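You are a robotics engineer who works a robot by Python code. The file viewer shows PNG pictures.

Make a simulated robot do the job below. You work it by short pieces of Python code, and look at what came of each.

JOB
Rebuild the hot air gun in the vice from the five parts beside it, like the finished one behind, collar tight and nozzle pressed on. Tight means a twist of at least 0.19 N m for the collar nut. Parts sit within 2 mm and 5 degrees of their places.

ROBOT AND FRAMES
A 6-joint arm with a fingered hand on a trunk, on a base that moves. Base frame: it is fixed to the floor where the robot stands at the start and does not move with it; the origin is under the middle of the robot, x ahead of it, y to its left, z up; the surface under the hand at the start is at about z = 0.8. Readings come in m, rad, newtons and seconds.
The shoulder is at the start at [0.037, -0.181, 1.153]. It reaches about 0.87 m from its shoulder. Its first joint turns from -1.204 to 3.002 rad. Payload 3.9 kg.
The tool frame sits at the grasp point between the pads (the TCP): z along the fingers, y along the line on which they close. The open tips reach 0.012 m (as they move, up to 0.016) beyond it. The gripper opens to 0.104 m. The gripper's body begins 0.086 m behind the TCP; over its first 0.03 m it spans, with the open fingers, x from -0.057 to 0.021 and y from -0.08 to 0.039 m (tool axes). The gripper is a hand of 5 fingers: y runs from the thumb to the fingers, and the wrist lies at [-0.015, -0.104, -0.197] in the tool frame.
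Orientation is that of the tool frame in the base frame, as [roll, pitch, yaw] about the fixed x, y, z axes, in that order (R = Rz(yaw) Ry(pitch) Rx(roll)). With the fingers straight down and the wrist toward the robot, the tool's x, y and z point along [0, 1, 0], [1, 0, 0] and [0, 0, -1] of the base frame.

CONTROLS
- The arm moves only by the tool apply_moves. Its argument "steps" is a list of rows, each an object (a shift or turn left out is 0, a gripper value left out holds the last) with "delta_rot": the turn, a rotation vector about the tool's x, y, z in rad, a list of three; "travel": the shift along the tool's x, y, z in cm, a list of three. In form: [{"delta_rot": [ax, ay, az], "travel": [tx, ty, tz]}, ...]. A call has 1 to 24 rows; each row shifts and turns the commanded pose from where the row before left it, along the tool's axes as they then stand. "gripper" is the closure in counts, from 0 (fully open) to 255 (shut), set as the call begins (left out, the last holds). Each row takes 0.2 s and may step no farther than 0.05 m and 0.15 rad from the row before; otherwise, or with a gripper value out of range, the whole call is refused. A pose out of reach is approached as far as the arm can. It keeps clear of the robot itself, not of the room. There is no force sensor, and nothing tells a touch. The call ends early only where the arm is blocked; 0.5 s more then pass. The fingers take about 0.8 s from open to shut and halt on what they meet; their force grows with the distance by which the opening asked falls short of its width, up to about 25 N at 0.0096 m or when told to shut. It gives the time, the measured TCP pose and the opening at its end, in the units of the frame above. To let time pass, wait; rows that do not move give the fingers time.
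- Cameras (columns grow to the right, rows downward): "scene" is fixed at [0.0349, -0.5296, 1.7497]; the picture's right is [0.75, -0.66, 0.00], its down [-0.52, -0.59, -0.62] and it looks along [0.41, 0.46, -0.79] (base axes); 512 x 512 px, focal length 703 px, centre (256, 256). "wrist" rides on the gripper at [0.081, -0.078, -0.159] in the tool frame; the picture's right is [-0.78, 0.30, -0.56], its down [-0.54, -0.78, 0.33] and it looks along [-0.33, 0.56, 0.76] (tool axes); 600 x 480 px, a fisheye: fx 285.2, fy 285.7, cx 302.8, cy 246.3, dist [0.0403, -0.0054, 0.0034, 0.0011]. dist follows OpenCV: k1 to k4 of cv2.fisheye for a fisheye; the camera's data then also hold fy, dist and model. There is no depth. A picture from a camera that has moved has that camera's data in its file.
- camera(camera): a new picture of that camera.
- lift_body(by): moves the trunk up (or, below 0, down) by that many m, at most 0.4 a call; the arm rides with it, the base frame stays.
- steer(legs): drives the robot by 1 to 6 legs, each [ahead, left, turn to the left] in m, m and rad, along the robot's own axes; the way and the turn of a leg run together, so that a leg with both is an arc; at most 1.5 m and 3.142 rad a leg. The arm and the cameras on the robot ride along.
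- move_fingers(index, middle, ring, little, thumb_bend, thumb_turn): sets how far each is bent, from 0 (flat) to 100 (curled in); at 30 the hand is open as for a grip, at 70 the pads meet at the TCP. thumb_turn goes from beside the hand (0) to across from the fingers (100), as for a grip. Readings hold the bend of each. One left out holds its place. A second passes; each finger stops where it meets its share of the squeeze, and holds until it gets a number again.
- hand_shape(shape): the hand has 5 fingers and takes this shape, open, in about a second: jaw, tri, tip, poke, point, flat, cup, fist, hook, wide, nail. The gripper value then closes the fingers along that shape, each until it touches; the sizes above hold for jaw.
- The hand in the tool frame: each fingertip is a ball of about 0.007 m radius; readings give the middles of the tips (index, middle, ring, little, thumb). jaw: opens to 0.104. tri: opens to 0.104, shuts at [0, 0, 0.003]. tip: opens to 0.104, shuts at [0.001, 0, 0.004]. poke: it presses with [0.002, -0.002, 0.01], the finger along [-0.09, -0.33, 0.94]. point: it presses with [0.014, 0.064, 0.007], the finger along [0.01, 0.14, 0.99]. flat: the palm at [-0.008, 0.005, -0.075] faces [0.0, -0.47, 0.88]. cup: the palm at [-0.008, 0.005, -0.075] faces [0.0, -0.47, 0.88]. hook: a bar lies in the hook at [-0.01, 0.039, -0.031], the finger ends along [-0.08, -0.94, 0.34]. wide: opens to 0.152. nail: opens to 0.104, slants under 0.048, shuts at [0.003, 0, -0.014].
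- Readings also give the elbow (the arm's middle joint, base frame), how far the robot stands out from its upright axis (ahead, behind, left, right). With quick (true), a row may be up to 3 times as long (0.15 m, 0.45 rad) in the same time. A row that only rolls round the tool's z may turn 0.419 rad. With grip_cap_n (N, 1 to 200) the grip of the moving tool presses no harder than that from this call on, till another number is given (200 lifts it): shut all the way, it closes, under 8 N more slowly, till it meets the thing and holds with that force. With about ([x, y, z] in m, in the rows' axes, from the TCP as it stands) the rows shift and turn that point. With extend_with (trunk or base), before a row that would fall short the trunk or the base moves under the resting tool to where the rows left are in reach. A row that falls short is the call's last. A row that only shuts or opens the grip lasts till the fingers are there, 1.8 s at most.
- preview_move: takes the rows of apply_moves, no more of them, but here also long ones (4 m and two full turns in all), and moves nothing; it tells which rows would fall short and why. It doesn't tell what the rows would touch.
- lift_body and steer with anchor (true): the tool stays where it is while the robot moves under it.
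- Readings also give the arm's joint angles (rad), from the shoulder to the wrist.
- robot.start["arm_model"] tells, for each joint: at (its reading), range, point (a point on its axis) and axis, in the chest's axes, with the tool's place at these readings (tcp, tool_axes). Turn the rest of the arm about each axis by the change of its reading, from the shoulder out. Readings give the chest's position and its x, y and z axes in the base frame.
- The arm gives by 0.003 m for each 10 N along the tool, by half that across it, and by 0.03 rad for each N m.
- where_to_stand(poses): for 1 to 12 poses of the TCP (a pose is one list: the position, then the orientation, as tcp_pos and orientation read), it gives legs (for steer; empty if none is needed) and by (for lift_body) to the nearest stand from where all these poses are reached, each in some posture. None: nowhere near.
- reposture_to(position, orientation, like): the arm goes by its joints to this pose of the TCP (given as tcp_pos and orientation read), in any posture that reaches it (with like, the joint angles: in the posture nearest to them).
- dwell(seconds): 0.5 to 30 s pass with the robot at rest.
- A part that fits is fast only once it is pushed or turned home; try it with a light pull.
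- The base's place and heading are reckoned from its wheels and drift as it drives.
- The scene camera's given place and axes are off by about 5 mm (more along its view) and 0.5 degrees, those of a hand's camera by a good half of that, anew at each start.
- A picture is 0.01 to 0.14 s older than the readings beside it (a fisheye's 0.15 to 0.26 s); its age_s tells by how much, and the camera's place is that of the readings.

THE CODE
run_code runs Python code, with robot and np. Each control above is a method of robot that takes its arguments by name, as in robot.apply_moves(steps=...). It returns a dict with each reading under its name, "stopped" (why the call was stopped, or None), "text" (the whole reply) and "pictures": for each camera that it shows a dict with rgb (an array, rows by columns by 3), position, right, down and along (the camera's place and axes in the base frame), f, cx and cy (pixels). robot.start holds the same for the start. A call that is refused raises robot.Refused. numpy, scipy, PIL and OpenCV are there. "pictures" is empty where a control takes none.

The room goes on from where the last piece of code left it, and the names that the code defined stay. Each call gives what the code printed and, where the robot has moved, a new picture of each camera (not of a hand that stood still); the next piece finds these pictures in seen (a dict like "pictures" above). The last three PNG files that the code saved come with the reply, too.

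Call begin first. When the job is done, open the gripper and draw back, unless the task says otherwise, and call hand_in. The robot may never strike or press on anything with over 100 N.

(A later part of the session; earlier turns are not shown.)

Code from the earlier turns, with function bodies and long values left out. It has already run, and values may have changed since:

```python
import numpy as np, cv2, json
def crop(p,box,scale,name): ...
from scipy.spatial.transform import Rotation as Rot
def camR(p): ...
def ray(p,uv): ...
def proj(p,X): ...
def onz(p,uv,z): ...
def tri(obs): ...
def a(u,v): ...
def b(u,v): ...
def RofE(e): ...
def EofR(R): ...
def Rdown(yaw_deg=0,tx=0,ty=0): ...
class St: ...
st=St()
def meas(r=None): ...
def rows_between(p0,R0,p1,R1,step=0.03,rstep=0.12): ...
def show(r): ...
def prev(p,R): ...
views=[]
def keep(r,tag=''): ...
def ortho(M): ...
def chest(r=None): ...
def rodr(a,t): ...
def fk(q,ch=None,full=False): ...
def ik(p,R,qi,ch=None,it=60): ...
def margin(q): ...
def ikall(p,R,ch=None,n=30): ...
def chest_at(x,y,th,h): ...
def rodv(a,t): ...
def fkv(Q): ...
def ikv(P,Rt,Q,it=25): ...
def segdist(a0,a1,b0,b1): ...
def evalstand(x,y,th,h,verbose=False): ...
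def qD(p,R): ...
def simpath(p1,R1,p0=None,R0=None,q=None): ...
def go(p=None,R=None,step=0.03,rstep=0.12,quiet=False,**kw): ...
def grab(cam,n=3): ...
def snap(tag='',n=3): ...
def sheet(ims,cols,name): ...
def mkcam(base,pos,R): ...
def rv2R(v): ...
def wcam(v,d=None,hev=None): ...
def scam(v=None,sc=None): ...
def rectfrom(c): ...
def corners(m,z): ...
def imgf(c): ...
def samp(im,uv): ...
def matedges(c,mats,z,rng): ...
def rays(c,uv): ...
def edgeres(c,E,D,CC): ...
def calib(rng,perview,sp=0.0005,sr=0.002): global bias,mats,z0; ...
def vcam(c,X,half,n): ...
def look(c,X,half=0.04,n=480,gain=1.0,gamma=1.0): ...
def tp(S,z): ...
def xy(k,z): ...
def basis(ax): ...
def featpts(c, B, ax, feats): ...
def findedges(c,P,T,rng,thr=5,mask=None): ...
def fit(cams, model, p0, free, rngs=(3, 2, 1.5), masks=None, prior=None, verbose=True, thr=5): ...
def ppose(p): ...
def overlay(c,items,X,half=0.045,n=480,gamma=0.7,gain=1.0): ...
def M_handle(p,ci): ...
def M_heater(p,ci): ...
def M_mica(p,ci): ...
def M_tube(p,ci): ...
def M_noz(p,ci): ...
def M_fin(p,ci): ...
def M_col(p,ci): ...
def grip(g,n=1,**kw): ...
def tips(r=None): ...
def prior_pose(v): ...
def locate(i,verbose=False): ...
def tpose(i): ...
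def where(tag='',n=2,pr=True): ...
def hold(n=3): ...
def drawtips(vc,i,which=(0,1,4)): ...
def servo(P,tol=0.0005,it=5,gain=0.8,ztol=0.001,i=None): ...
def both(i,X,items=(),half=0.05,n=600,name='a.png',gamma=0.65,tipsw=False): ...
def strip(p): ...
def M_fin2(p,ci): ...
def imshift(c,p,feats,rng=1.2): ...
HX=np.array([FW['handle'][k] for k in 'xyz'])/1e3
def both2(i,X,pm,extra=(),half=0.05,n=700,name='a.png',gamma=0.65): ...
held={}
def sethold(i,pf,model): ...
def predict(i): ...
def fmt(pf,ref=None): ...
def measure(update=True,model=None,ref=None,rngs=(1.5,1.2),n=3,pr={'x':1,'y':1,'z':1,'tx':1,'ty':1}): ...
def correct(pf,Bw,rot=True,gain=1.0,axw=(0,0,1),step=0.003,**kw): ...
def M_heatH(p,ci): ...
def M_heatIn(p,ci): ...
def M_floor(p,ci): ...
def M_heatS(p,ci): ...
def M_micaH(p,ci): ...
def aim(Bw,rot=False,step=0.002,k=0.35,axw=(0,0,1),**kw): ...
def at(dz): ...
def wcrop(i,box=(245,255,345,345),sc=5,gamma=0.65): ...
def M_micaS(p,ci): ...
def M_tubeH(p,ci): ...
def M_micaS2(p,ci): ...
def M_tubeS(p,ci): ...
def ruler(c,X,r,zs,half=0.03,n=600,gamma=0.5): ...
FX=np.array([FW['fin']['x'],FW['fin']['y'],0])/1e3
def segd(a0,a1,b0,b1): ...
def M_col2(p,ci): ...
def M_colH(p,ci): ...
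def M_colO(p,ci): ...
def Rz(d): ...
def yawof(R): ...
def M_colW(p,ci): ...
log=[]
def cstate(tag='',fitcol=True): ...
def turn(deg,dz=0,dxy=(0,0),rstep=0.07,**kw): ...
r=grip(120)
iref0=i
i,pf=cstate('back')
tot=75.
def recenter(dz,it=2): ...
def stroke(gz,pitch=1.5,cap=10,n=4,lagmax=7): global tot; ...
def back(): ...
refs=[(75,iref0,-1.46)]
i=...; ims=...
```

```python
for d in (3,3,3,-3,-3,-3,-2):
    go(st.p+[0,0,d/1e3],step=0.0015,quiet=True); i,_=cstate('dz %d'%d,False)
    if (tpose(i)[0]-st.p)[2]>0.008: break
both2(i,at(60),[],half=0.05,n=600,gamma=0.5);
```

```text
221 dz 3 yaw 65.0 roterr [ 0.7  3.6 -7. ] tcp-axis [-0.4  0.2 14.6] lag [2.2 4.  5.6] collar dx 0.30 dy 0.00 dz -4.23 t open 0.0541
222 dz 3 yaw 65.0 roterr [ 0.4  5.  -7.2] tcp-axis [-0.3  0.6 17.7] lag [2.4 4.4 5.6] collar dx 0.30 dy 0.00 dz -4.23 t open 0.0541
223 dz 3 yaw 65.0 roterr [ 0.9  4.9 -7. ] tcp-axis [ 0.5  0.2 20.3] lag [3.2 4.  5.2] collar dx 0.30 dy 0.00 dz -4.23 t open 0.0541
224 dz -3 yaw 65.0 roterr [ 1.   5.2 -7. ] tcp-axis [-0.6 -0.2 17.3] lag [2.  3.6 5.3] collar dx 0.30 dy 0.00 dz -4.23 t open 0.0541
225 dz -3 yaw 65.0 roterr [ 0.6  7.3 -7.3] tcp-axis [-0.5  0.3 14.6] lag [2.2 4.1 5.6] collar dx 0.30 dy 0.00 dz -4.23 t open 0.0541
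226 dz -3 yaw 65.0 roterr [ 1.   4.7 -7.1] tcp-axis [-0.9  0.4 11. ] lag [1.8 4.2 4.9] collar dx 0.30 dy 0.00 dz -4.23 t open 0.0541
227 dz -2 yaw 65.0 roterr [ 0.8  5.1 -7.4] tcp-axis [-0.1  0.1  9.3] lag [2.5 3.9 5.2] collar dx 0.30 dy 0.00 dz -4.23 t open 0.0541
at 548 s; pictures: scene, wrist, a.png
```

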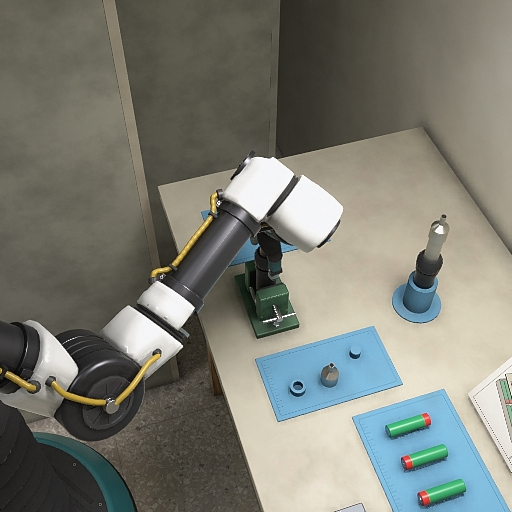

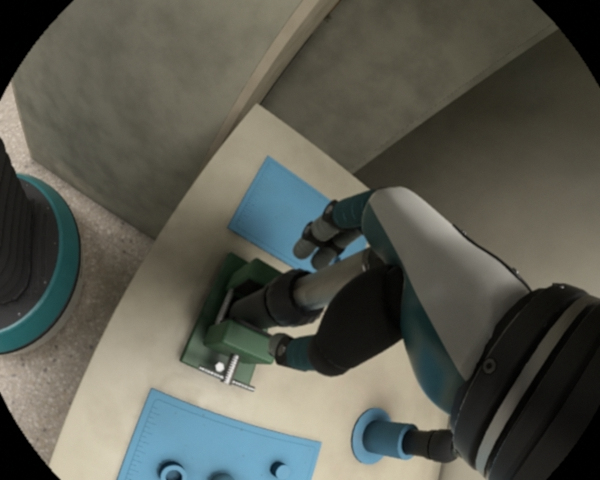

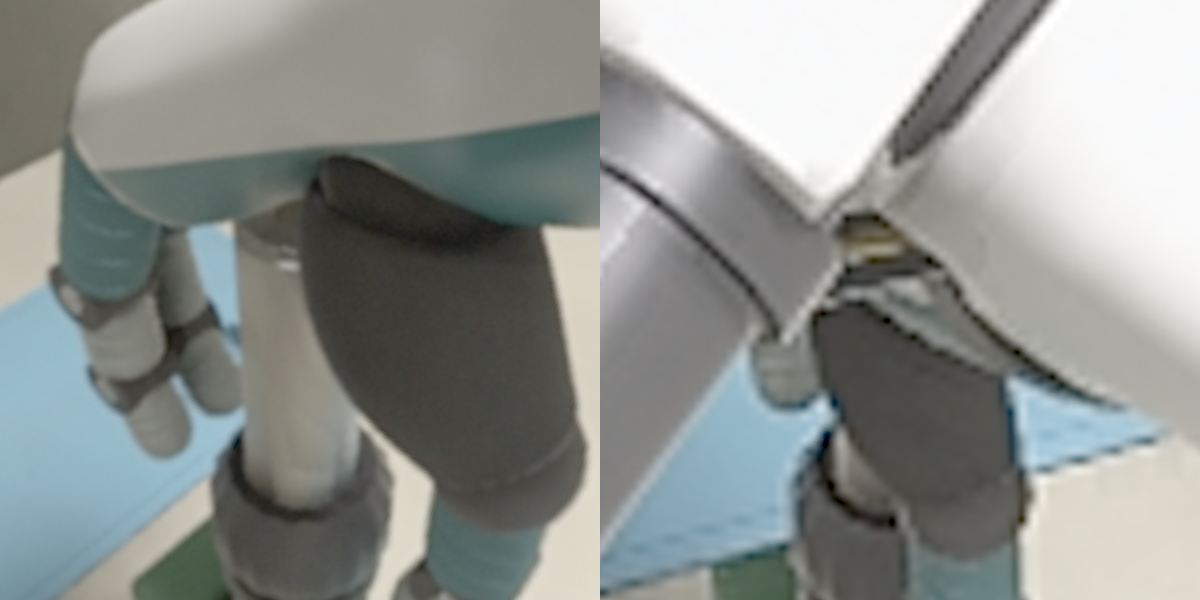

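```python
def rezero():
    st.p,st.R=tpose(held['i']); st.bias=np.zeros(3)
def level(yaw=None):
    y=yawof(st.R) if yaw is None else yaw
    go(st.p,Rdown(y),quiet=True); held['i']=where(n=2,pr=False)
def stroke(gz,pitch=1.5,cap=10,n=4,lagmax=6):
    global tot
    rezero(); recenter(gz)
    grip(145); grip(255,grip_cap_n=6); grip(255,n=1,grip_cap_n=cap); i,pf=cstate('grip'); t0_=tips()[[0,1,4],0]; l0=log[-1][3]; sv=[i]
    for k in range(n):
        turn(-140/n,-pitch*140/n/360); tot+=140/n; i,pf=cstate('cw'); sv.append(i); print('      dlag',round(log[-1][3]-l0,1),'tips dx',np.round(tips()[[0,1,4],0]-t0_,1))
        if log[-1][3]-l0>lagmax: print('HARD'); return sv,True
    return sv,False
def runstrokes(m):
    ims=[]
    for s_ in range(m):
        sv,hard=stroke(refs[-1][2]+15.0)
        row=[wcrop(k,(255,255,335,335),4,0.45) for k in sv]; ims+=row+[np.zeros_like(row[0])]*(5-len(row))
        if hard: break
        i=back()
        if refs[-2][2]-refs[-1][2]<0.3: print('little progress'); break
    sheet(ims,5,'a.png'); print([(a_,b_,round(float(c_),2)) for a_,b_,c_ in refs])
rezero(); level(65); runstrokes(3)
```

```text
230 grip yaw 65.1 roterr [-0.2  0.9 -0.8] tcp-axis [ 0.5 -0.3 11. ] lag [ 0.4 -0.3  0.4] collar dx 0.38 dy -0.38 dz -4.52  open 0.0296
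231 cw yaw 30.1 roterr [ 4.9 -3.8  4.3] tcp-axis [ 0.3 -1.  10.8] lag [ 0.2 -0.9  0.4] collar dx 0.32 dy -0.70 dz -4.28  open 0.0308
      dlag 5.2 tips dx [-0.3 -1.4  0. ]
232 cw yaw -4.9 roterr [ -2.8 -11.    1.3] tcp-axis [ 0.9  0.3 11. ] lag [1.  0.5 0.7] collar dx 0.44 dy 0.03 dz -4.92 t open 0.0299
      dlag 2.1 tips dx [ 0.3 -1.6  0. ]
233 cw yaw -39.9 roterr [ -0.6 -10.5  -0.9] tcp-axis [ 0.5  0.8 10.3] lag [0.7 0.9 0.2] collar dx 0.33 dy -0.05 dz -5.91  open 0.0295
      dlag -0.0 tips dx [ 0.3 -1.1 -1.1]
234 cw yaw -74.9 roterr [ -6.7 -10.8  -3.2] tcp-axis [-0.1  0.7 10.5] lag [0.2 0.7 0.5] collar dx 1.22 dy -0.06 dz -5.44  open 0.0292
      dlag -2.4 tips dx [-0.1 -0.4 -1.1]
235 REF total 915 yaw -0.0 roterr [-0.2 -7.7  2.9] tcp-axis [-0.7  0.8 12.3] lag [-0.6  1.   2.3] collar dx 0.65 dy 0.21 dz -4.98 t open 0.0533
236 back yaw 65.0 roterr [-0.4 -1.3  2.8] tcp-axis [-0.2 -0.2 11.6] lag [-0.4 -0.2  1.6] collar dx 0.30 dy 0.00 dz -4.98 t open 0.0533
239 grip yaw 65.2 roterr [ 0.5 -0.9 -1. ] tcp-axis [-0.5  0.1 10.2] lag [-0.7 -0.3 -1.2] collar dx 0.45 dy -0.37 dz -4.93  open 0.0319
240 cw yaw 30.2 roterr [ 2.7 -0.6 -4. ] tcp-axis [ 0.1  0.2 10.3] lag [-0.2 -0.2 -1. ] collar dx 0.24 dy -0.55 dz -4.67  open 0.0314
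      dlag -3.0 tips dx [-0.6  0.8  0.1]
241 cw yaw -4.8 roterr [-0.2 -7.6 -4.9] tcp-axis [ 0.6  1.4 10.2] lag [ 0.1  1.  -1. ] collar dx 0.66 dy 0.18 dz -5.67 t open 0.0313
      dlag -3.9 tips dx [-0.7 -0.6 -0.5]
242 cw yaw -39.8 roterr [ -0.2 -10.1  -9. ] tcp-axis [0.  1.4 9.8] lag [-0.6  1.2 -1.2] collar dx 0.30 dy -0.05 dz -6.63  open 0.0312
      dlag -8.1 tips dx [0.5 0.2 1.3]
243 cw yaw -74.8 roterr [-8.4 -9.4 -7.7] tcp-axis [ 0.4  1.7 10.2] lag [-0.2  1.7 -0.6] collar dx 1.66 dy -0.01 dz -6.54  open 0.0307
      dlag -6.7 tips dx [0.5 0.2 1.3]
244 REF total 1055 yaw -0.0 roterr [ 1.3 -7.6 -5.4] tcp-axis [-0.1  0.8 11.6] lag [-0.6  0.4  0.7] collar dx 0.55 dy 0.42 dz -5.45 t open 0.0539
245 back yaw 65.0 roterr [ 1.5 -4.8 -1.4] tcp-axis [ 0.8  0.8 11.1] lag [0.6 0.3 0.3] collar dx 0.30 dy 0.00 dz -5.45 t open 0.0539
247 grip yaw 64.9 roterr [-0.1  1.6 -1.9] tcp-axis [ 0.8 -0.1  9.4] lag [ 0.3 -0.3 -0.3] collar dx 0.43 dy -0.29 dz -4.89  open 0.0303
248 cw yaw 29.9 roterr [-1.9 -0.5  0.4] tcp-axis [ 0.7 -0.9  9.9] lag [ 0.3 -0.8  0.3] collar dx 0.26 dy -0.45 dz -5.24  open 0.0284
      dlag 2.4 tips dx [0.  0.  1.7]
249 cw yaw -5.1 roterr [ 1.8 -2.5  0.8] tcp-axis [-0.2  0.1  9.4] lag [-0.3  0.2 -0.1] collar dx 0.57 dy 0.15 dz -5.92 t open 0.0283
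      dlag 2.7 tips dx [-0.4  0.  -0.1]
250 cw yaw -40.1 roterr [-2.6 -3.3 -5.5] tcp-axis [-0.5  0.1  8.7] lag [-0.3  0.3 -0.6] collar dx 0.52 dy -0.01 dz -6.95  open 0.0294
      dlag -3.6 tips dx [-0.4  0.   1.1]
251 cw yaw -75.1 roterr [-8.8 -0.9 -6.3] tcp-axis [0.2 1.  8.9] lag [ 0.6  1.  -0.2] collar dx -0.45 dy 0.09 dz -7.75  open 0.0286
      dlag -4.4 tips dx [0.1 0.  0.4]
252 REF total 1195 yaw 0.0 roterr [-1.4  0.7 -1.8] tcp-axis [1.  0.5 8.4] lag [ 0.8  0.6 -0.7] collar dx 0.81 dy 0.17 dz -6.32 t open 0.0538
253 back yaw 65.0 roterr [ 0.3  1.9 -5.5] tcp-axis [ 1.2  0.  10.1] lag [ 0.8 -0.2  1. ] collar dx 0.30 dy 0.00 dz -6.32 t open 0.0538
[(75, 178, -1.46), (215.0, 186, -2.07), (355.0, 193, -2.75), (495.0, 202, -3.34), (635.0, 211, -3.87), (775.0, 219, -4.23), (915.0, 235, -4.98), (1055.0, 244, -5.45), (1195.0, 252, -6.32)]
at 619 s; pictures: scene, wrist, a.png
```

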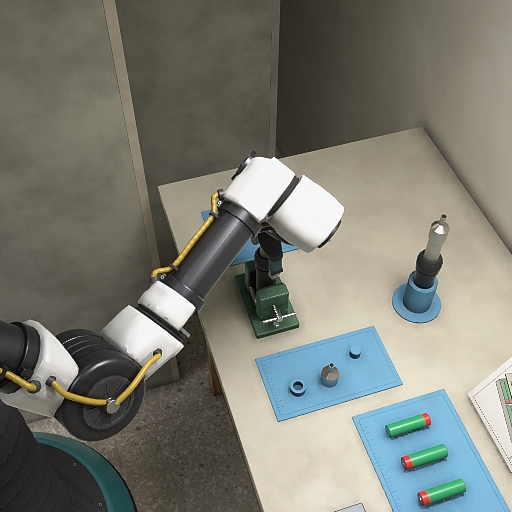

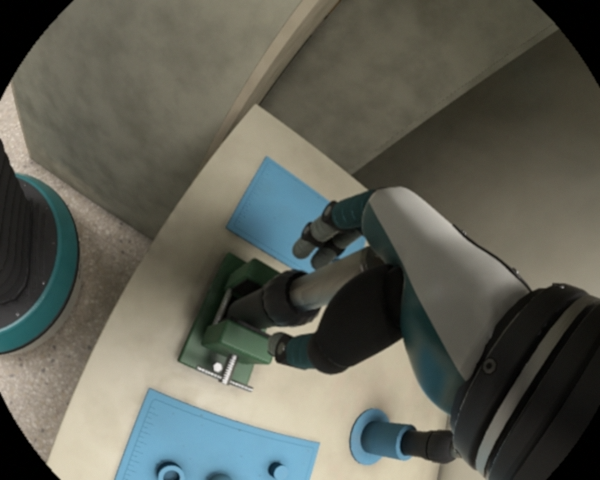

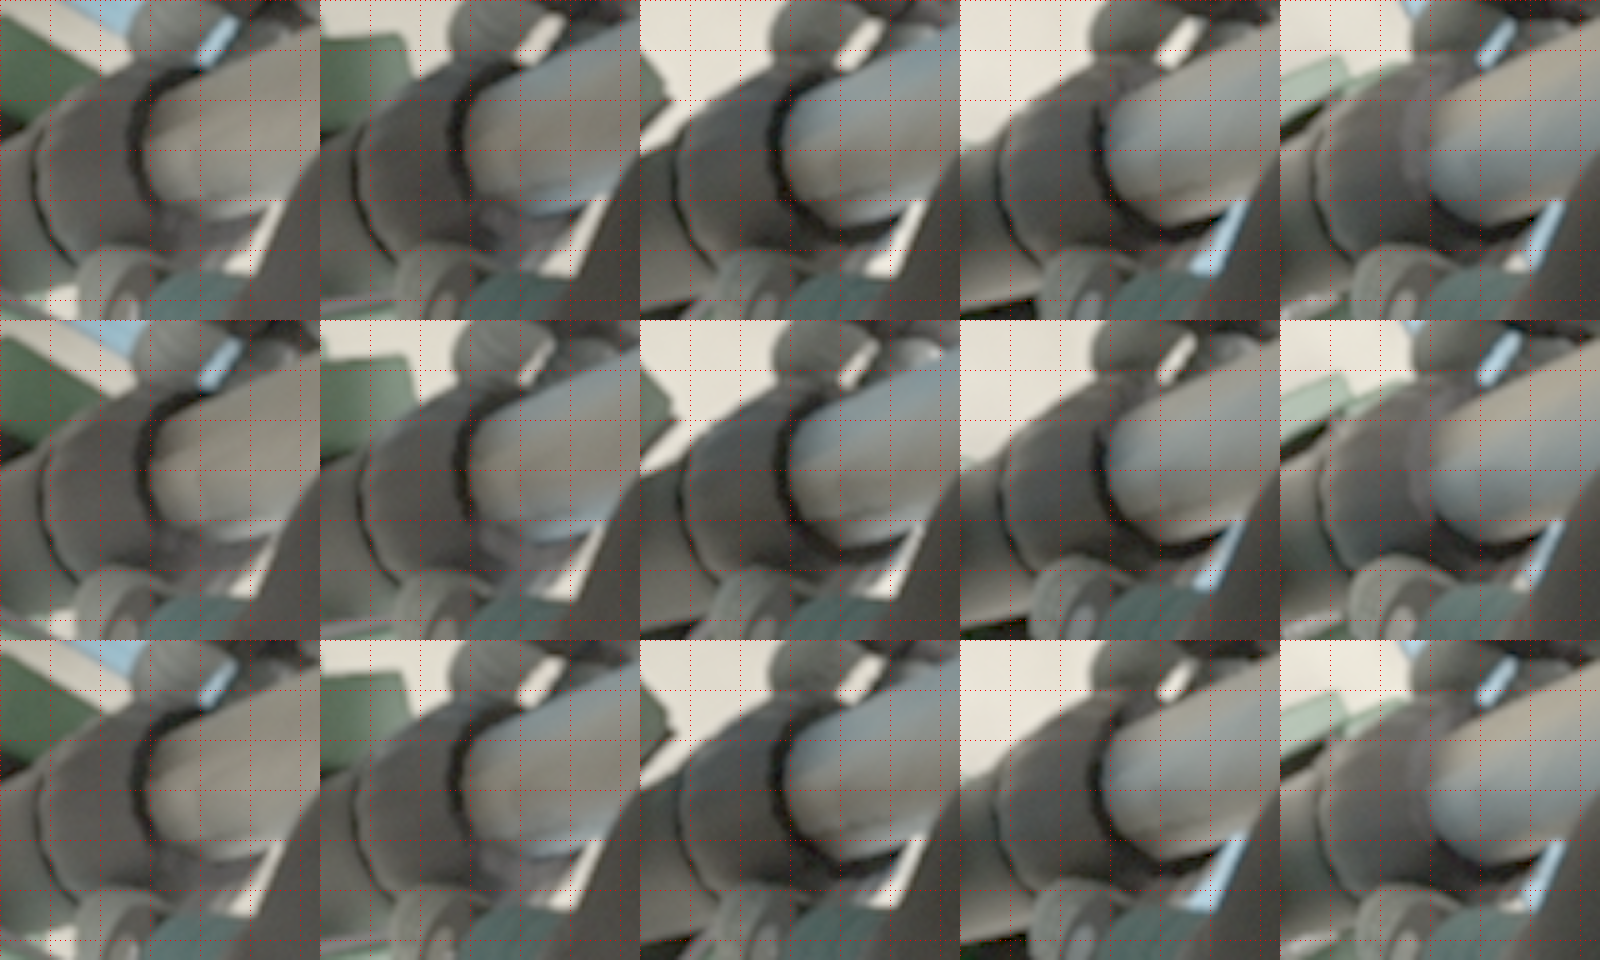

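```python
runstrokes(2)
i=refs[-1][1]
sheet([look(scam(views[k]),at(-5),0.035,450,gamma=0.5)['rgb'] for k in (refs[0][1],refs[-2][1],refs[-1][1])]+[look(scam(),FX+[0,0,0.9045],0.035,450,gamma=0.5)['rgb']],4,'b.png')
```

```text
255 grip yaw 64.7 roterr [-0.2 -0.1 -1.5] tcp-axis [ 1.  -0.6  8.2] lag [ 0.4 -0.6 -0.6] collar dx 0.33 dy -0.13 dz -6.11  open 0.0306
256 cw yaw 29.7 roterr [ 5.  -1.3 -2.1] tcp-axis [ 0.7 -0.7  8.2] lag [ 0.4 -0.3 -0.5] collar dx 0.27 dy -0.51 dz -5.66  open 0.0307
      dlag -0.6 tips dx [0. 0. 0.]
257 cw yaw -5.3 roterr [-2.5 -3.9 -2.3] tcp-axis [ 0.7 -0.2  7.9] lag [ 0.8  0.3 -0.6] collar dx 0.65 dy 0.25 dz -6.37 t open 0.0308
      dlag -0.8 tips dx [0. 0. 0.]
258 cw yaw -40.3 roterr [-2.1 -0.8  0.3] tcp-axis [ 0.4 -0.   7.6] lag [ 0.8  0.3 -0.8] collar dx 0.45 dy 0.00 dz -7.78 t open 0.0299
      dlag 1.8 tips dx [-1.4  0.   0. ]
259 cw yaw -75.3 roterr [-10.3  -1.3  -0.8] tcp-axis [-0.3  1.   7.9] lag [ 0.4  1.  -0.3] collar dx -0.60 dy 0.11 dz -8.04  open 0.0296
      dlag 0.7 tips dx [-1.4  0.   0. ]
260 REF total 1335 yaw 0.0 roterr [-1.8  1.3 -3.8] tcp-axis [ 1.2 -0.1  9.2] lag [1.2 0.4 0.9] collar dx 0.72 dy 0.21 dz -6.85 t open 0.0542
261 back yaw 65.0 roterr [-3.1 -1.2  3. ] tcp-axis [ 1.7 -0.2  8.4] lag [ 1.1 -0.2  0.2] collar dx 0.30 dy 0.00 dz -6.85 t open 0.0542
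263 grip yaw 65.2 roterr [ 0.2 -1.2 -1.8] tcp-axis [ 0.7 -0.4  8.3] lag [-0.1 -0.4  0.1] collar dx 0.21 dy 0.03 dz -7.23 t open 0.0294
264 cw yaw 30.2 roterr [-0.3  1.3 -4.8] tcp-axis [ 1.3 -0.3  8.5] lag [0.8 0.1 0.4] collar dx 0.28 dy -0.44 dz -6.32  open 0.0295
      dlag -2.9 tips dx [-0.5  0.  -0.2]
265 cw yaw -4.8 roterr [-1.   3.1 -6.2] tcp-axis [0.9 0.3 7.9] lag [0.8 0.8 0. ] collar dx 0.63 dy 0.27 dz -6.99 t open 0.0304
      dlag -4.3 tips dx [-0.4 -1.1 -0.2]
266 cw yaw -39.8 roterr [-2.5 -0.  -3.1] tcp-axis [0.8 0.5 7.5] lag [ 1.2  1.  -0.2] collar dx 0.32 dy -0.05 dz -8.19  open 0.0296
      dlag -1.3 tips dx [ 0.3 -1.1 -0.8]
267 cw yaw -74.8 roterr [-3.3 -8.4  0.3] tcp-axis [3.5 2.3 7.8] lag [4.1 2.4 0.2] collar dx -0.18 dy 0.17 dz -8.39  open 0.0299
      dlag 2.1 tips dx [-0.2 -1.3  4.2]
268 REF total 1475 yaw 0.0 roterr [-1.6 -0.2 -7.1] tcp-axis [3.1 0.7 9.2] lag [3.  1.2 1.6] collar dx 0.44 dy 0.01 dz -7.32 t open 0.0548
269 back yaw 65.0 roterr [-1.   0.9 -2.5] tcp-axis [3.  0.  8.3] lag [2.2 0.1 0.7] collar dx 0.30 dy 0.00 dz -7.32 t open 0.0548
[(75, 178, -1.46), (215.0, 186, -2.07), (355.0, 193, -2.75), (495.0, 202, -3.34), (635.0, 211, -3.87), (775.0, 219, -4.23), (915.0, 235, -4.98), (1055.0, 244, -5.45), (1195.0, 252, -6.32), (1335.0, 260, -6.85), (1475.0, 268, -7.32)]
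at 666 s; pictures: scene, wrist, a.png, b.png
```

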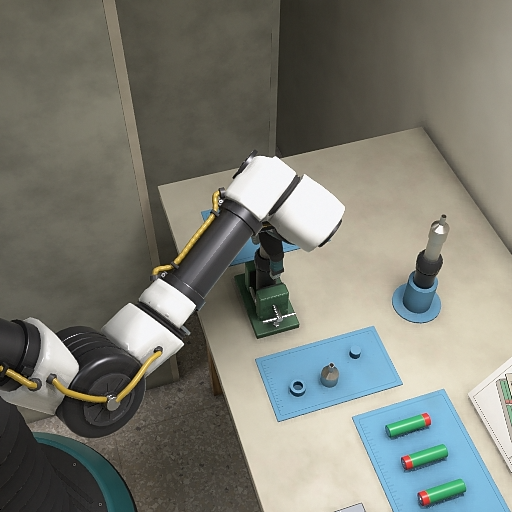

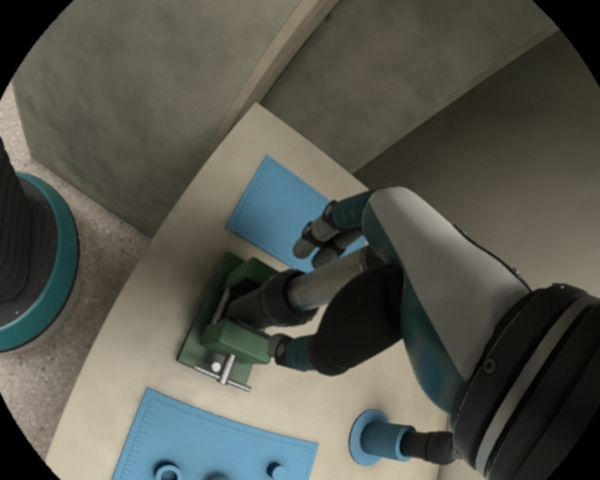

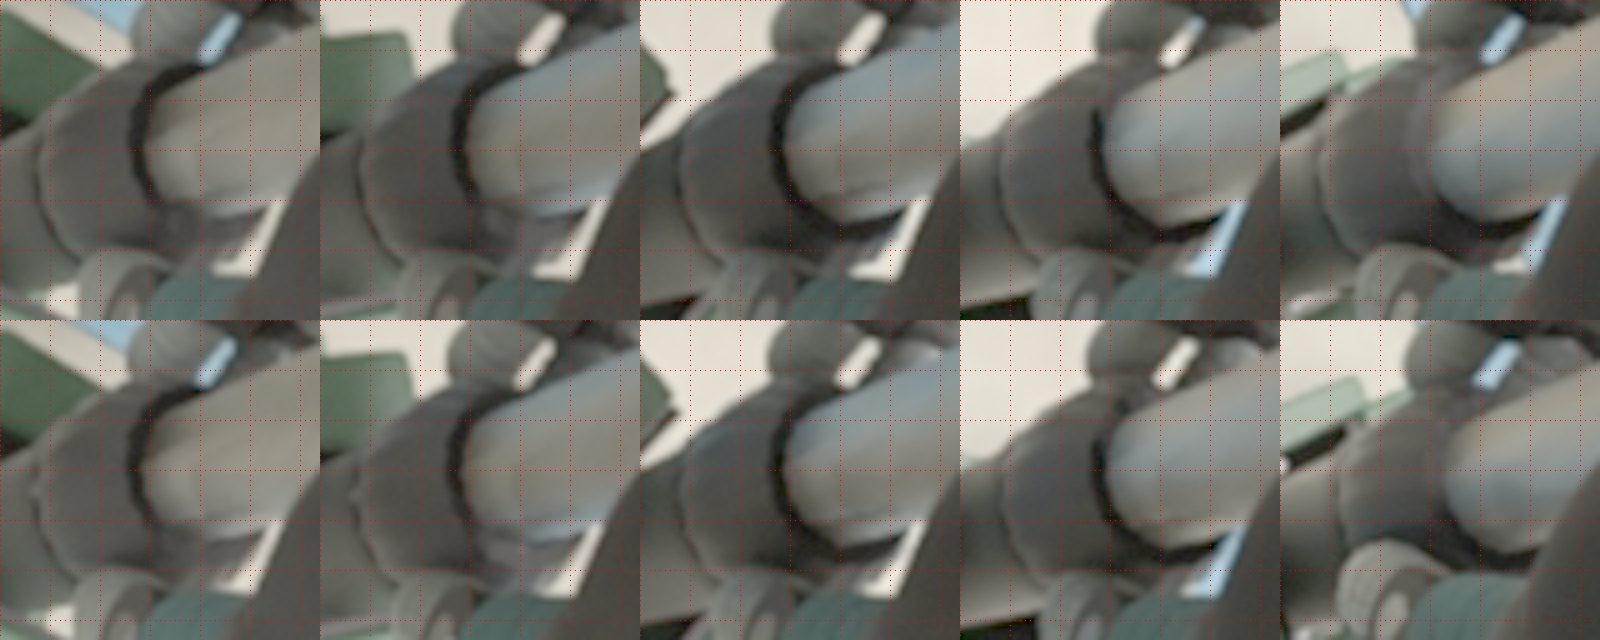

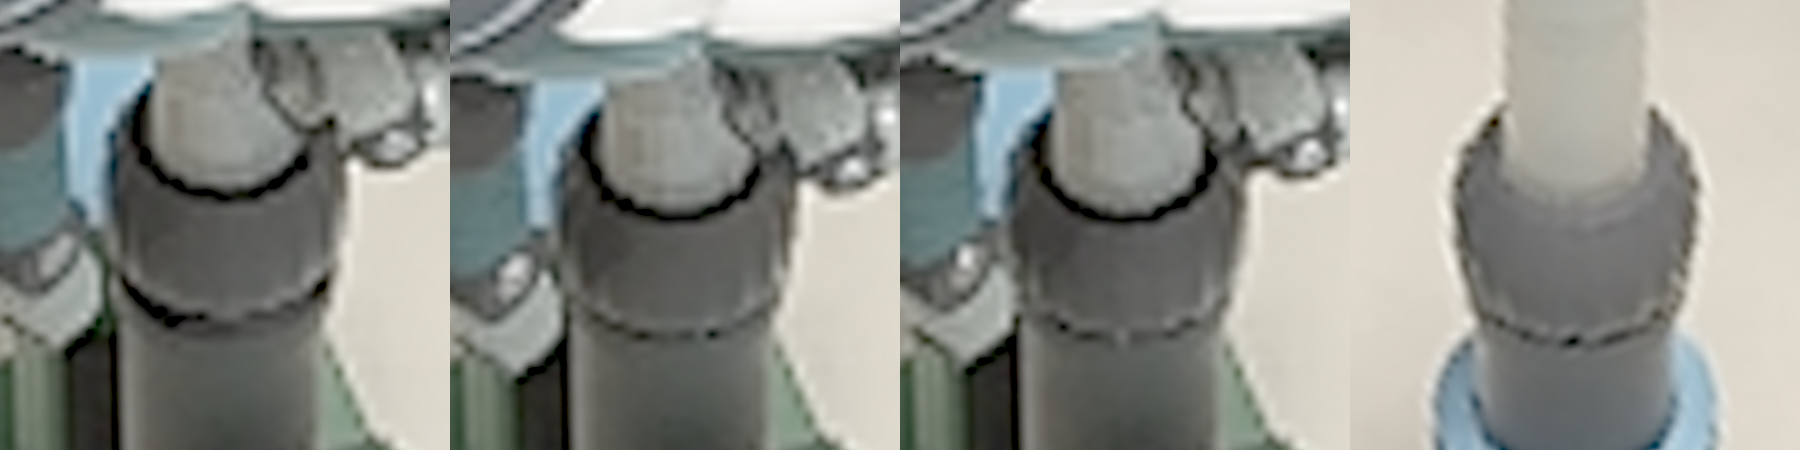

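```python
def unwrap(c,zs=(-16,10),r=18.3,a0=None,span=80,gamma=0.5,gain=1.6):
    d=c['position']-HX; ac=np.degrees(np.arctan2(d[1],d[0])) if a0 is None else a0
    A=np.radians(np.arange(ac-span,ac+span,0.2)); Z=np.arange(zs[1],zs[0],-0.1)/1e3
    X=HX+np.stack([np.broadcast_to(r/1e3*np.cos(A),(len(Z),len(A))),np.broadcast_to(r/1e3*np.sin(A),(len(Z),len(A))),np.broadcast_to(Z[:,None],(len(Z),len(A)))],-1)
    uv=proj(c,X).astype(np.float32); im=cv2.remap(imgf(c).astype(np.float32),uv[...,0],uv[...,1],cv2.INTER_CUBIC)
    im=np.ascontiguousarray((255*np.clip(im/255*gain,0,1)**gamma).astype(np.uint8))
    for t in range(int(np.ceil((ac-span)/10)*10),int(ac+span),10):
        u=int((t-(ac-span))/0.2); cv2.line(im,(u,0),(u,10),(255,255,0),1); cv2.putText(im,str(t%360),(u-12,24),cv2.FONT_HERSHEY_SIMPLEX,0.4,(255,255,0),1,cv2.LINE_AA)
    return im
sheet([unwrap(wcam(views[k]),gain=2.5,gamma=0.9) for k in (263,264,265,266,267,268,269)]+[unwrap(scam(views[268]),gain=2.5,gamma=0.9)],2,'a.png')
```

```text
at 666 s; pictures: a.png
```

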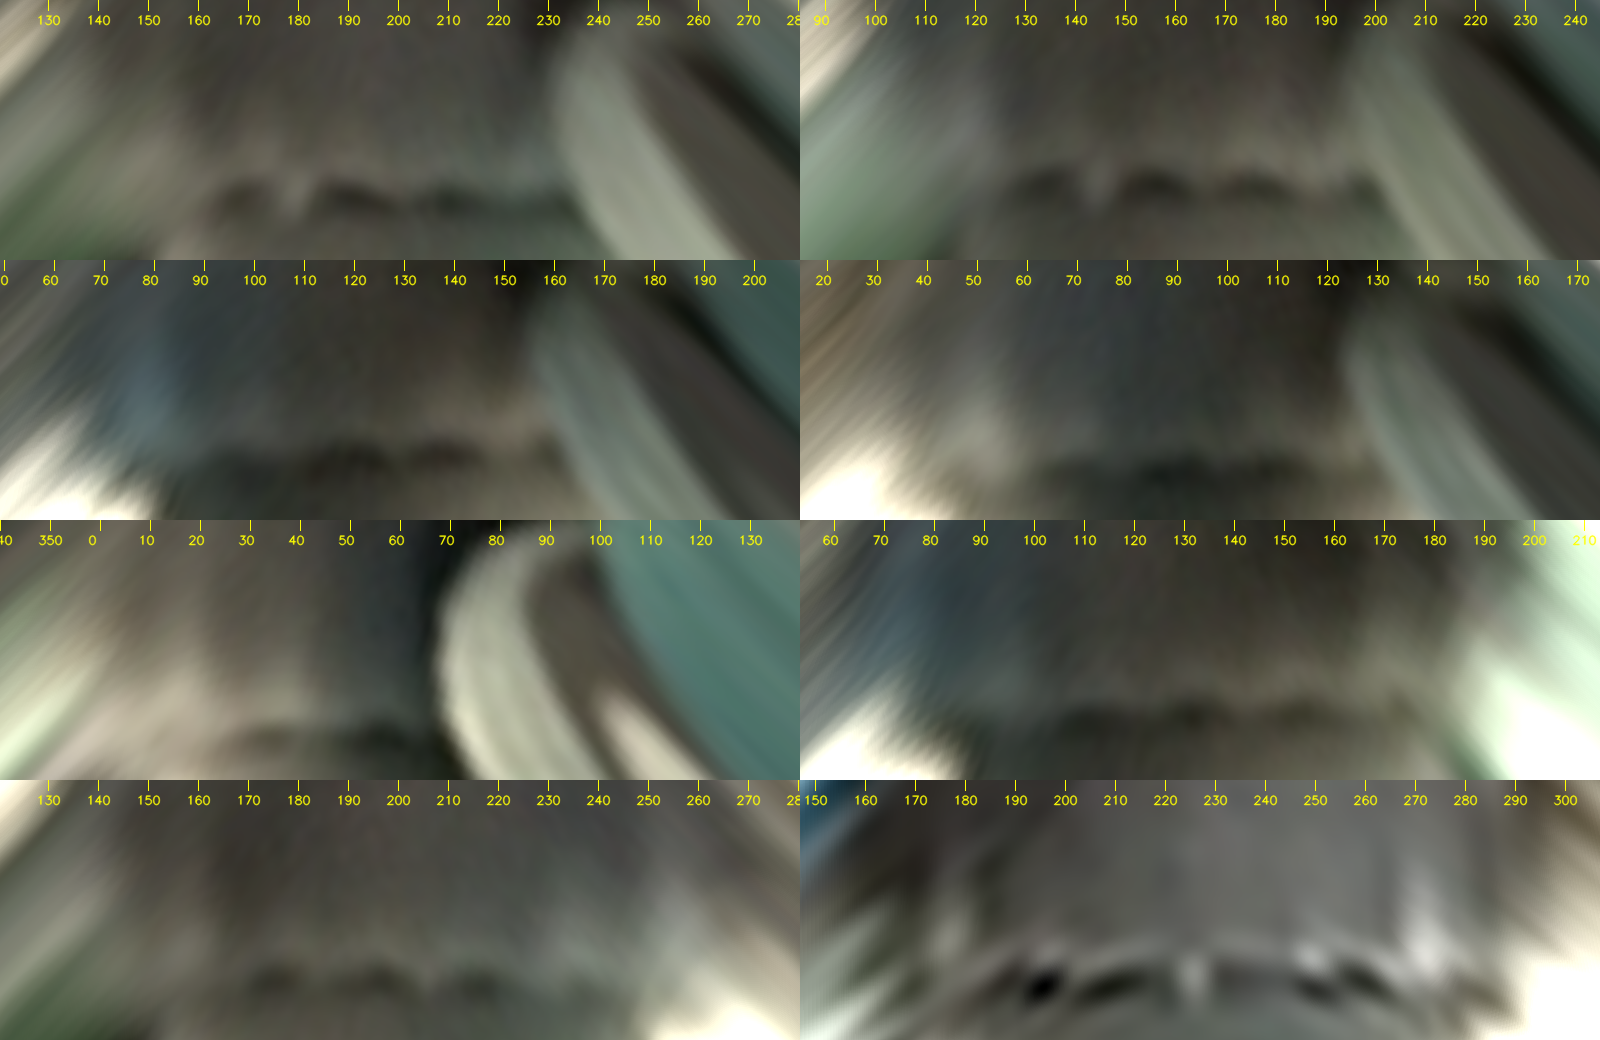

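```python
rezero(); turn(-15,rstep=0.07); held['i']=where(n=2,pr=False); recenter(8.0); rezero()
p_start,R_start=st.p.copy(),st.R.copy(); base=[]
for rep in range(2):
    row=[]
    for k in range(8):
        turn(-3,rstep=0.03); i=where(n=2,pr=False); p,R=tpose(i); row.append(np.r_[Rot.from_matrix(R@st.R.T).as_rotvec()[2]*1000,(p-st.p)*1000])
    base.append(row); print(np.round(np.array(row).T,1))
    turn(27,rstep=0.07); turn(-3,rstep=0.03)
i,_=cstate('ready',False)
```

```text
[[ 2.1  5.9  1.5  0.5  1.5  5.7 -0.3  0.7]
 [-0.  -0.1 -0.1 -0.   0.6  0.  -0.1  0.5]
 [-0.1  0.1  0.2  0.7  0.2  0.6  0.9 -0. ]
 [-0.2 -0.2 -0.4 -0.6  0.1 -0.4 -0.4 -0.1]]
[[ 3.4  2.9  4.2  3.6  2.4  3.2  2.1  3.7]
 [ 0.3  0.2  0.4  0.7  1.5  0.2  0.1  1. ]
 [ 1.   0.7  1.3  1.1  1.2  1.1  1.1  0.9]
 [-0.9 -0.8 -0.3 -0.4 -0.3 -0.4 -0.5 -0.5]]
288 ready yaw 49.6 roterr [-1.3 -7.5  2. ] tcp-axis [1.6 0.8 7.4] lag [ 0.5  1.2 -0.3] collar dx 0.30 dy 0.00 dz -7.32 t open 0.0548
at 696 s; pictures: scene, wrist
```

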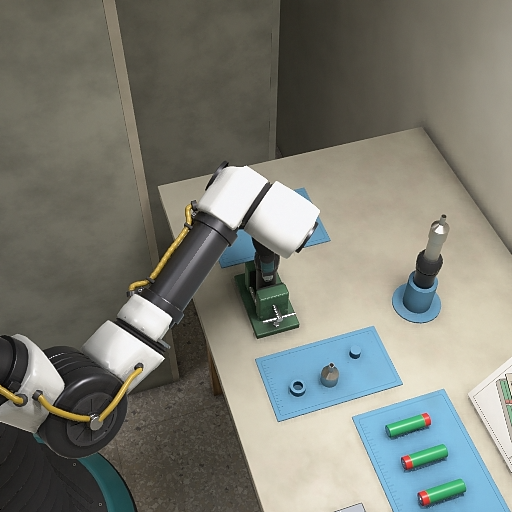

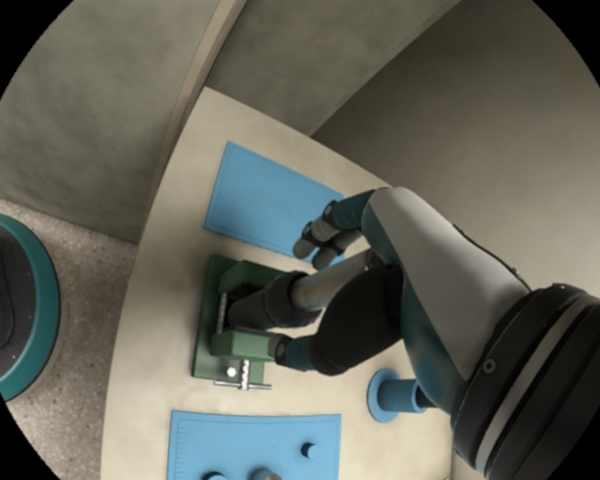

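```python
def ribphase(c,span=32):
    d=c['position']-HX; ac=np.degrees(np.arctan2(d[1],d[0]))-8
    A=np.arange(ac-span,ac+span,0.5); Z=np.arange(-8.5,-12.1,-0.5)/1e3
    X=HX+np.stack([np.broadcast_to(0.0183*np.cos(np.radians(A)),(len(Z),len(A))),np.broadcast_to(0.0183*np.sin(np.radians(A)),(len(Z),len(A))),np.broadcast_to(Z[:,None],(len(Z),len(A)))],-1)
    pr=samp(imgf(c),proj(c,X)).mean((0,2)); t=(A-ac)/span
    Mx=np.c_[np.cos(2*np.pi*A/20),np.sin(2*np.pi*A/20),np.ones_like(t),t,t**2,t**3]; co=np.linalg.lstsq(Mx,pr,rcond=None)[0]
    return round(float(np.degrees(np.arctan2(co[1],co[0]))/18%20),1),round(float(np.hypot(co[0],co[1])),2)
print('ribs before',[ribphase(wcam(views[k])) for k in (269,272,276,280,284,288)])
go(st.p+[-0.0008,-0.0004,0],quiet=True)
grip(145); grip(255,grip_cap_n=6); grip(255,n=2,grip_cap_n=20); i,_=cstate('grip',False); t0_=tips()[[0,1,4],0]; e0=(tpose(i)[0]-st.p); sv=[i]
print(ribphase(wcam(views[i])))
for k in range(8):
    turn(-3,rstep=0.02); i,_=cstate('tight',False); sv.append(i); lag=log[-1][3]-3
    print('      twist ~%.2f Nm'%(lag/30),'tips dx',np.round(tips()[[0,1,4],0]-t0_,1),'ribs',ribphase(wcam(views[i])))
    if lag>12 or np.linalg.norm((tpose(i)[0]-st.p-e0)[:2])>0.005: break
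sheet([wcrop(k,(250,240,340,350),3.5,0.45) for k in sv],5,'a.png')
```

```text
ribs before [(5.2, 3.08), (5.0, 2.55), (3.1, 1.95), (8.7, 1.98), (4.2, 1.86), (5.8, 2.16)]
289 grip yaw 49.6 roterr [ -2.  -10.7   1.8] tcp-axis [ 1.3 -0.8  7.4] lag [ 1.   0.  -0.3] collar dx 0.30 dy 0.00 dz -7.32 t open 0.0264
(5.6, 1.92)
290 tight yaw 46.6 roterr [ 1.  -8.6  2.2] tcp-axis [ 1.1 -0.4  7.2] lag [ 0.9  0.4 -0.5] collar dx 0.30 dy 0.00 dz -7.32 t open 0.0263
      twist ~-0.03 Nm tips dx [ 0.7  0.  -1.2] ribs (5.5, 3.43)
291 tight yaw 43.6 roterr [ 1.6 -4.9  7.1] tcp-axis [ 1.2 -0.6  7.3] lag [ 1.   0.3 -0.4] collar dx 0.30 dy 0.00 dz -7.32 t open 0.0261
      twist ~0.14 Nm tips dx [ 1.6  0.2 -2. ] ribs (3.9, 2.75)
292 tight yaw 40.6 roterr [ 1.1 -5.9  9. ] tcp-axis [ 0.4 -0.2  7.5] lag [ 0.3  0.6 -0.2] collar dx 0.30 dy 0.00 dz -7.32 t open 0.026
      twist ~0.20 Nm tips dx [ 1.6 -0.7  2.4] ribs (3.8, 2.06)
293 tight yaw 37.6 roterr [ 1.6 -6.5 10.1] tcp-axis [0.4 0.6 7.2] lag [ 0.3  1.4 -0.5] collar dx 0.30 dy 0.00 dz -7.32 t open 0.0262
      twist ~0.24 Nm tips dx [ 1.4 -0.7  0.5] ribs (5.5, 1.66)
294 tight yaw 34.6 roterr [-0.8 -7.4 13.4] tcp-axis [0.4 1.  7.4] lag [ 0.3  1.9 -0.3] collar dx 0.30 dy 0.00 dz -7.32 t open 0.0262
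      twist ~0.35 Nm tips dx [ 1.4 -0.7 -0.7] ribs (2.5, 2.01)
295 tight yaw 31.6 roterr [  0.8 -11.    7.7] tcp-axis [0.3 1.5 7.2] lag [ 0.2  2.4 -0.5] collar dx 0.30 dy 0.00 dz -7.32 t open 0.0262
      twist ~0.16 Nm tips dx [ 1.5 -0.7  0.6] ribs (0.8, 1.38)
296 tight yaw 28.6 roterr [ 1.7 -3.2  7.7] tcp-axis [0.2 2.1 7.5] lag [ 0.2  3.  -0.2] collar dx 0.30 dy 0.00 dz -7.32 t open 0.0262
      twist ~0.16 Nm tips dx [ 1.5 -0.7  0.6] ribs (0.6, 2.0)
297 tight yaw 25.6 roterr [ 4.4 -7.6 17.6] tcp-axis [0.2 1.9 7.4] lag [ 0.3  2.8 -0.3] collar dx 0.30 dy 0.00 dz -7.32 t open 0.0262
      twist ~0.49 Nm tips dx [ 1.5 -0.7  0.6] ribs (18.8, 1.6)
at 712 s; pictures: scene, wrist, a.png
```

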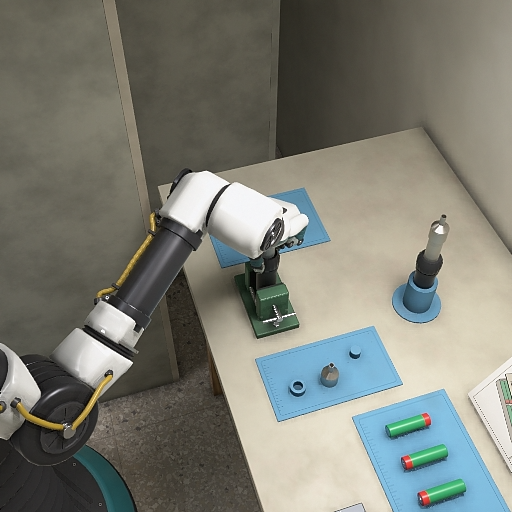

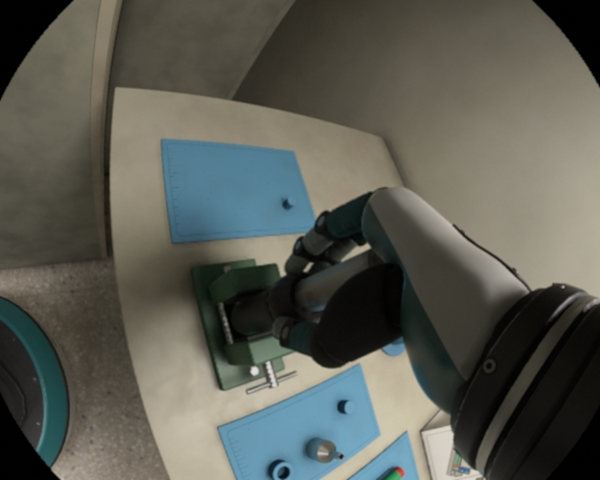

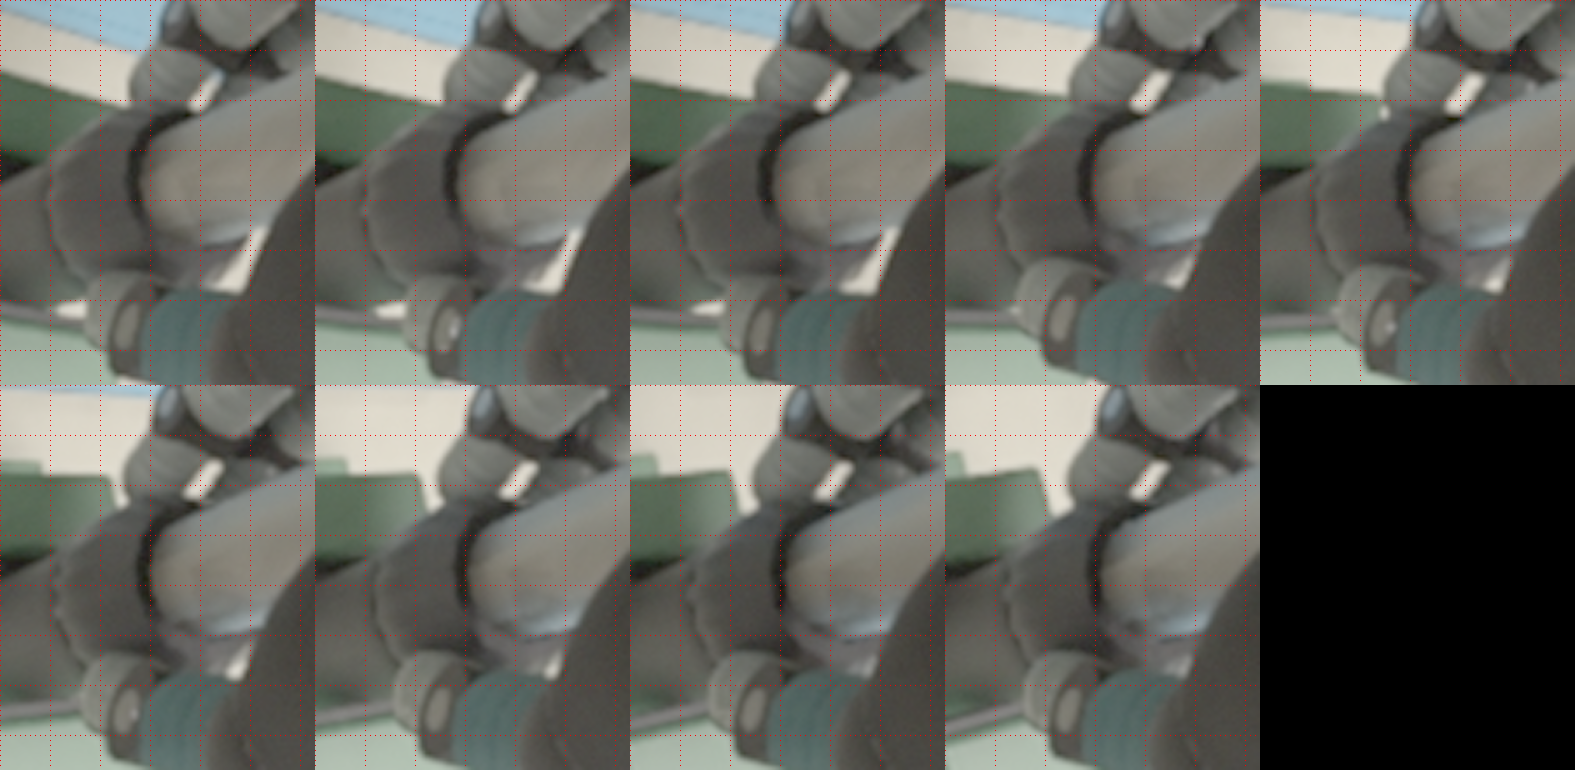

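```python
tw=[]
for k in range(7):
    turn(-2,rstep=0.02); i,_=cstate('tight',False); sv.append(i); lag=log[-1][3]-3; tw.append(lag/30)
    print('      twist ~%.2f Nm'%(lag/30),'tips dx',np.round(tips()[[0,1,4],0]-t0_,1),'ribs',ribphase(wcam(views[i])))
    if (len(tw)>=3 and np.mean(tw[-3:])>0.42) or np.linalg.norm((tpose(i)[0]-st.p-e0)[:2])>0.0055: break
sheet([wcrop(k,(250,240,340,350),3.5,0.45) for k in sv[8:]],4,'a.png')
```

```text
298 tight yaw 23.6 roterr [ 4.5 -6.2 15.5] tcp-axis [0.4 2.2 7.5] lag [ 0.5  3.1 -0.2] collar dx 0.30 dy 0.00 dz -7.32 t open 0.0262
      twist ~0.42 Nm tips dx [ 1.5 -0.7 -0.2] ribs (18.2, 1.71)
299 tight yaw 21.6 roterr [ 4.6 -7.5 11.9] tcp-axis [0.4 1.9 7.7] lag [0.5 2.7 0. ] collar dx 0.30 dy 0.00 dz -7.32 t open 0.026
      twist ~0.30 Nm tips dx [ 1.5 -0.3 -0.2] ribs (17.9, 1.97)
300 tight yaw 19.6 roterr [ 3.3 -8.1 14.4] tcp-axis [0.4 1.9 7.6] lag [ 0.6  2.7 -0.1] collar dx 0.30 dy 0.00 dz -7.32 t open 0.0262
      twist ~0.38 Nm tips dx [ 1.5 -0.3 -1.7] ribs (16.7, 1.78)
301 tight yaw 17.6 roterr [  2.5 -12.1  16.1] tcp-axis [0.4 2.1 7.6] lag [ 0.6  2.9 -0.1] collar dx 0.30 dy 0.00 dz -7.32 t open 0.0262
      twist ~0.44 Nm tips dx [ 1.5  0.6 -0.3] ribs (17.4, 0.99)
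302 tight yaw 15.6 roterr [ 3.8 -5.8 20.7] tcp-axis [0.7 1.9 7.7] lag [1.  2.7 0. ] collar dx 0.30 dy 0.00 dz -7.32 t open 0.0259
      twist ~0.59 Nm tips dx [ 1.5  0.6 -0.3] ribs (14.8, 0.39)
at 718 s; pictures: scene, wrist, a.png
```

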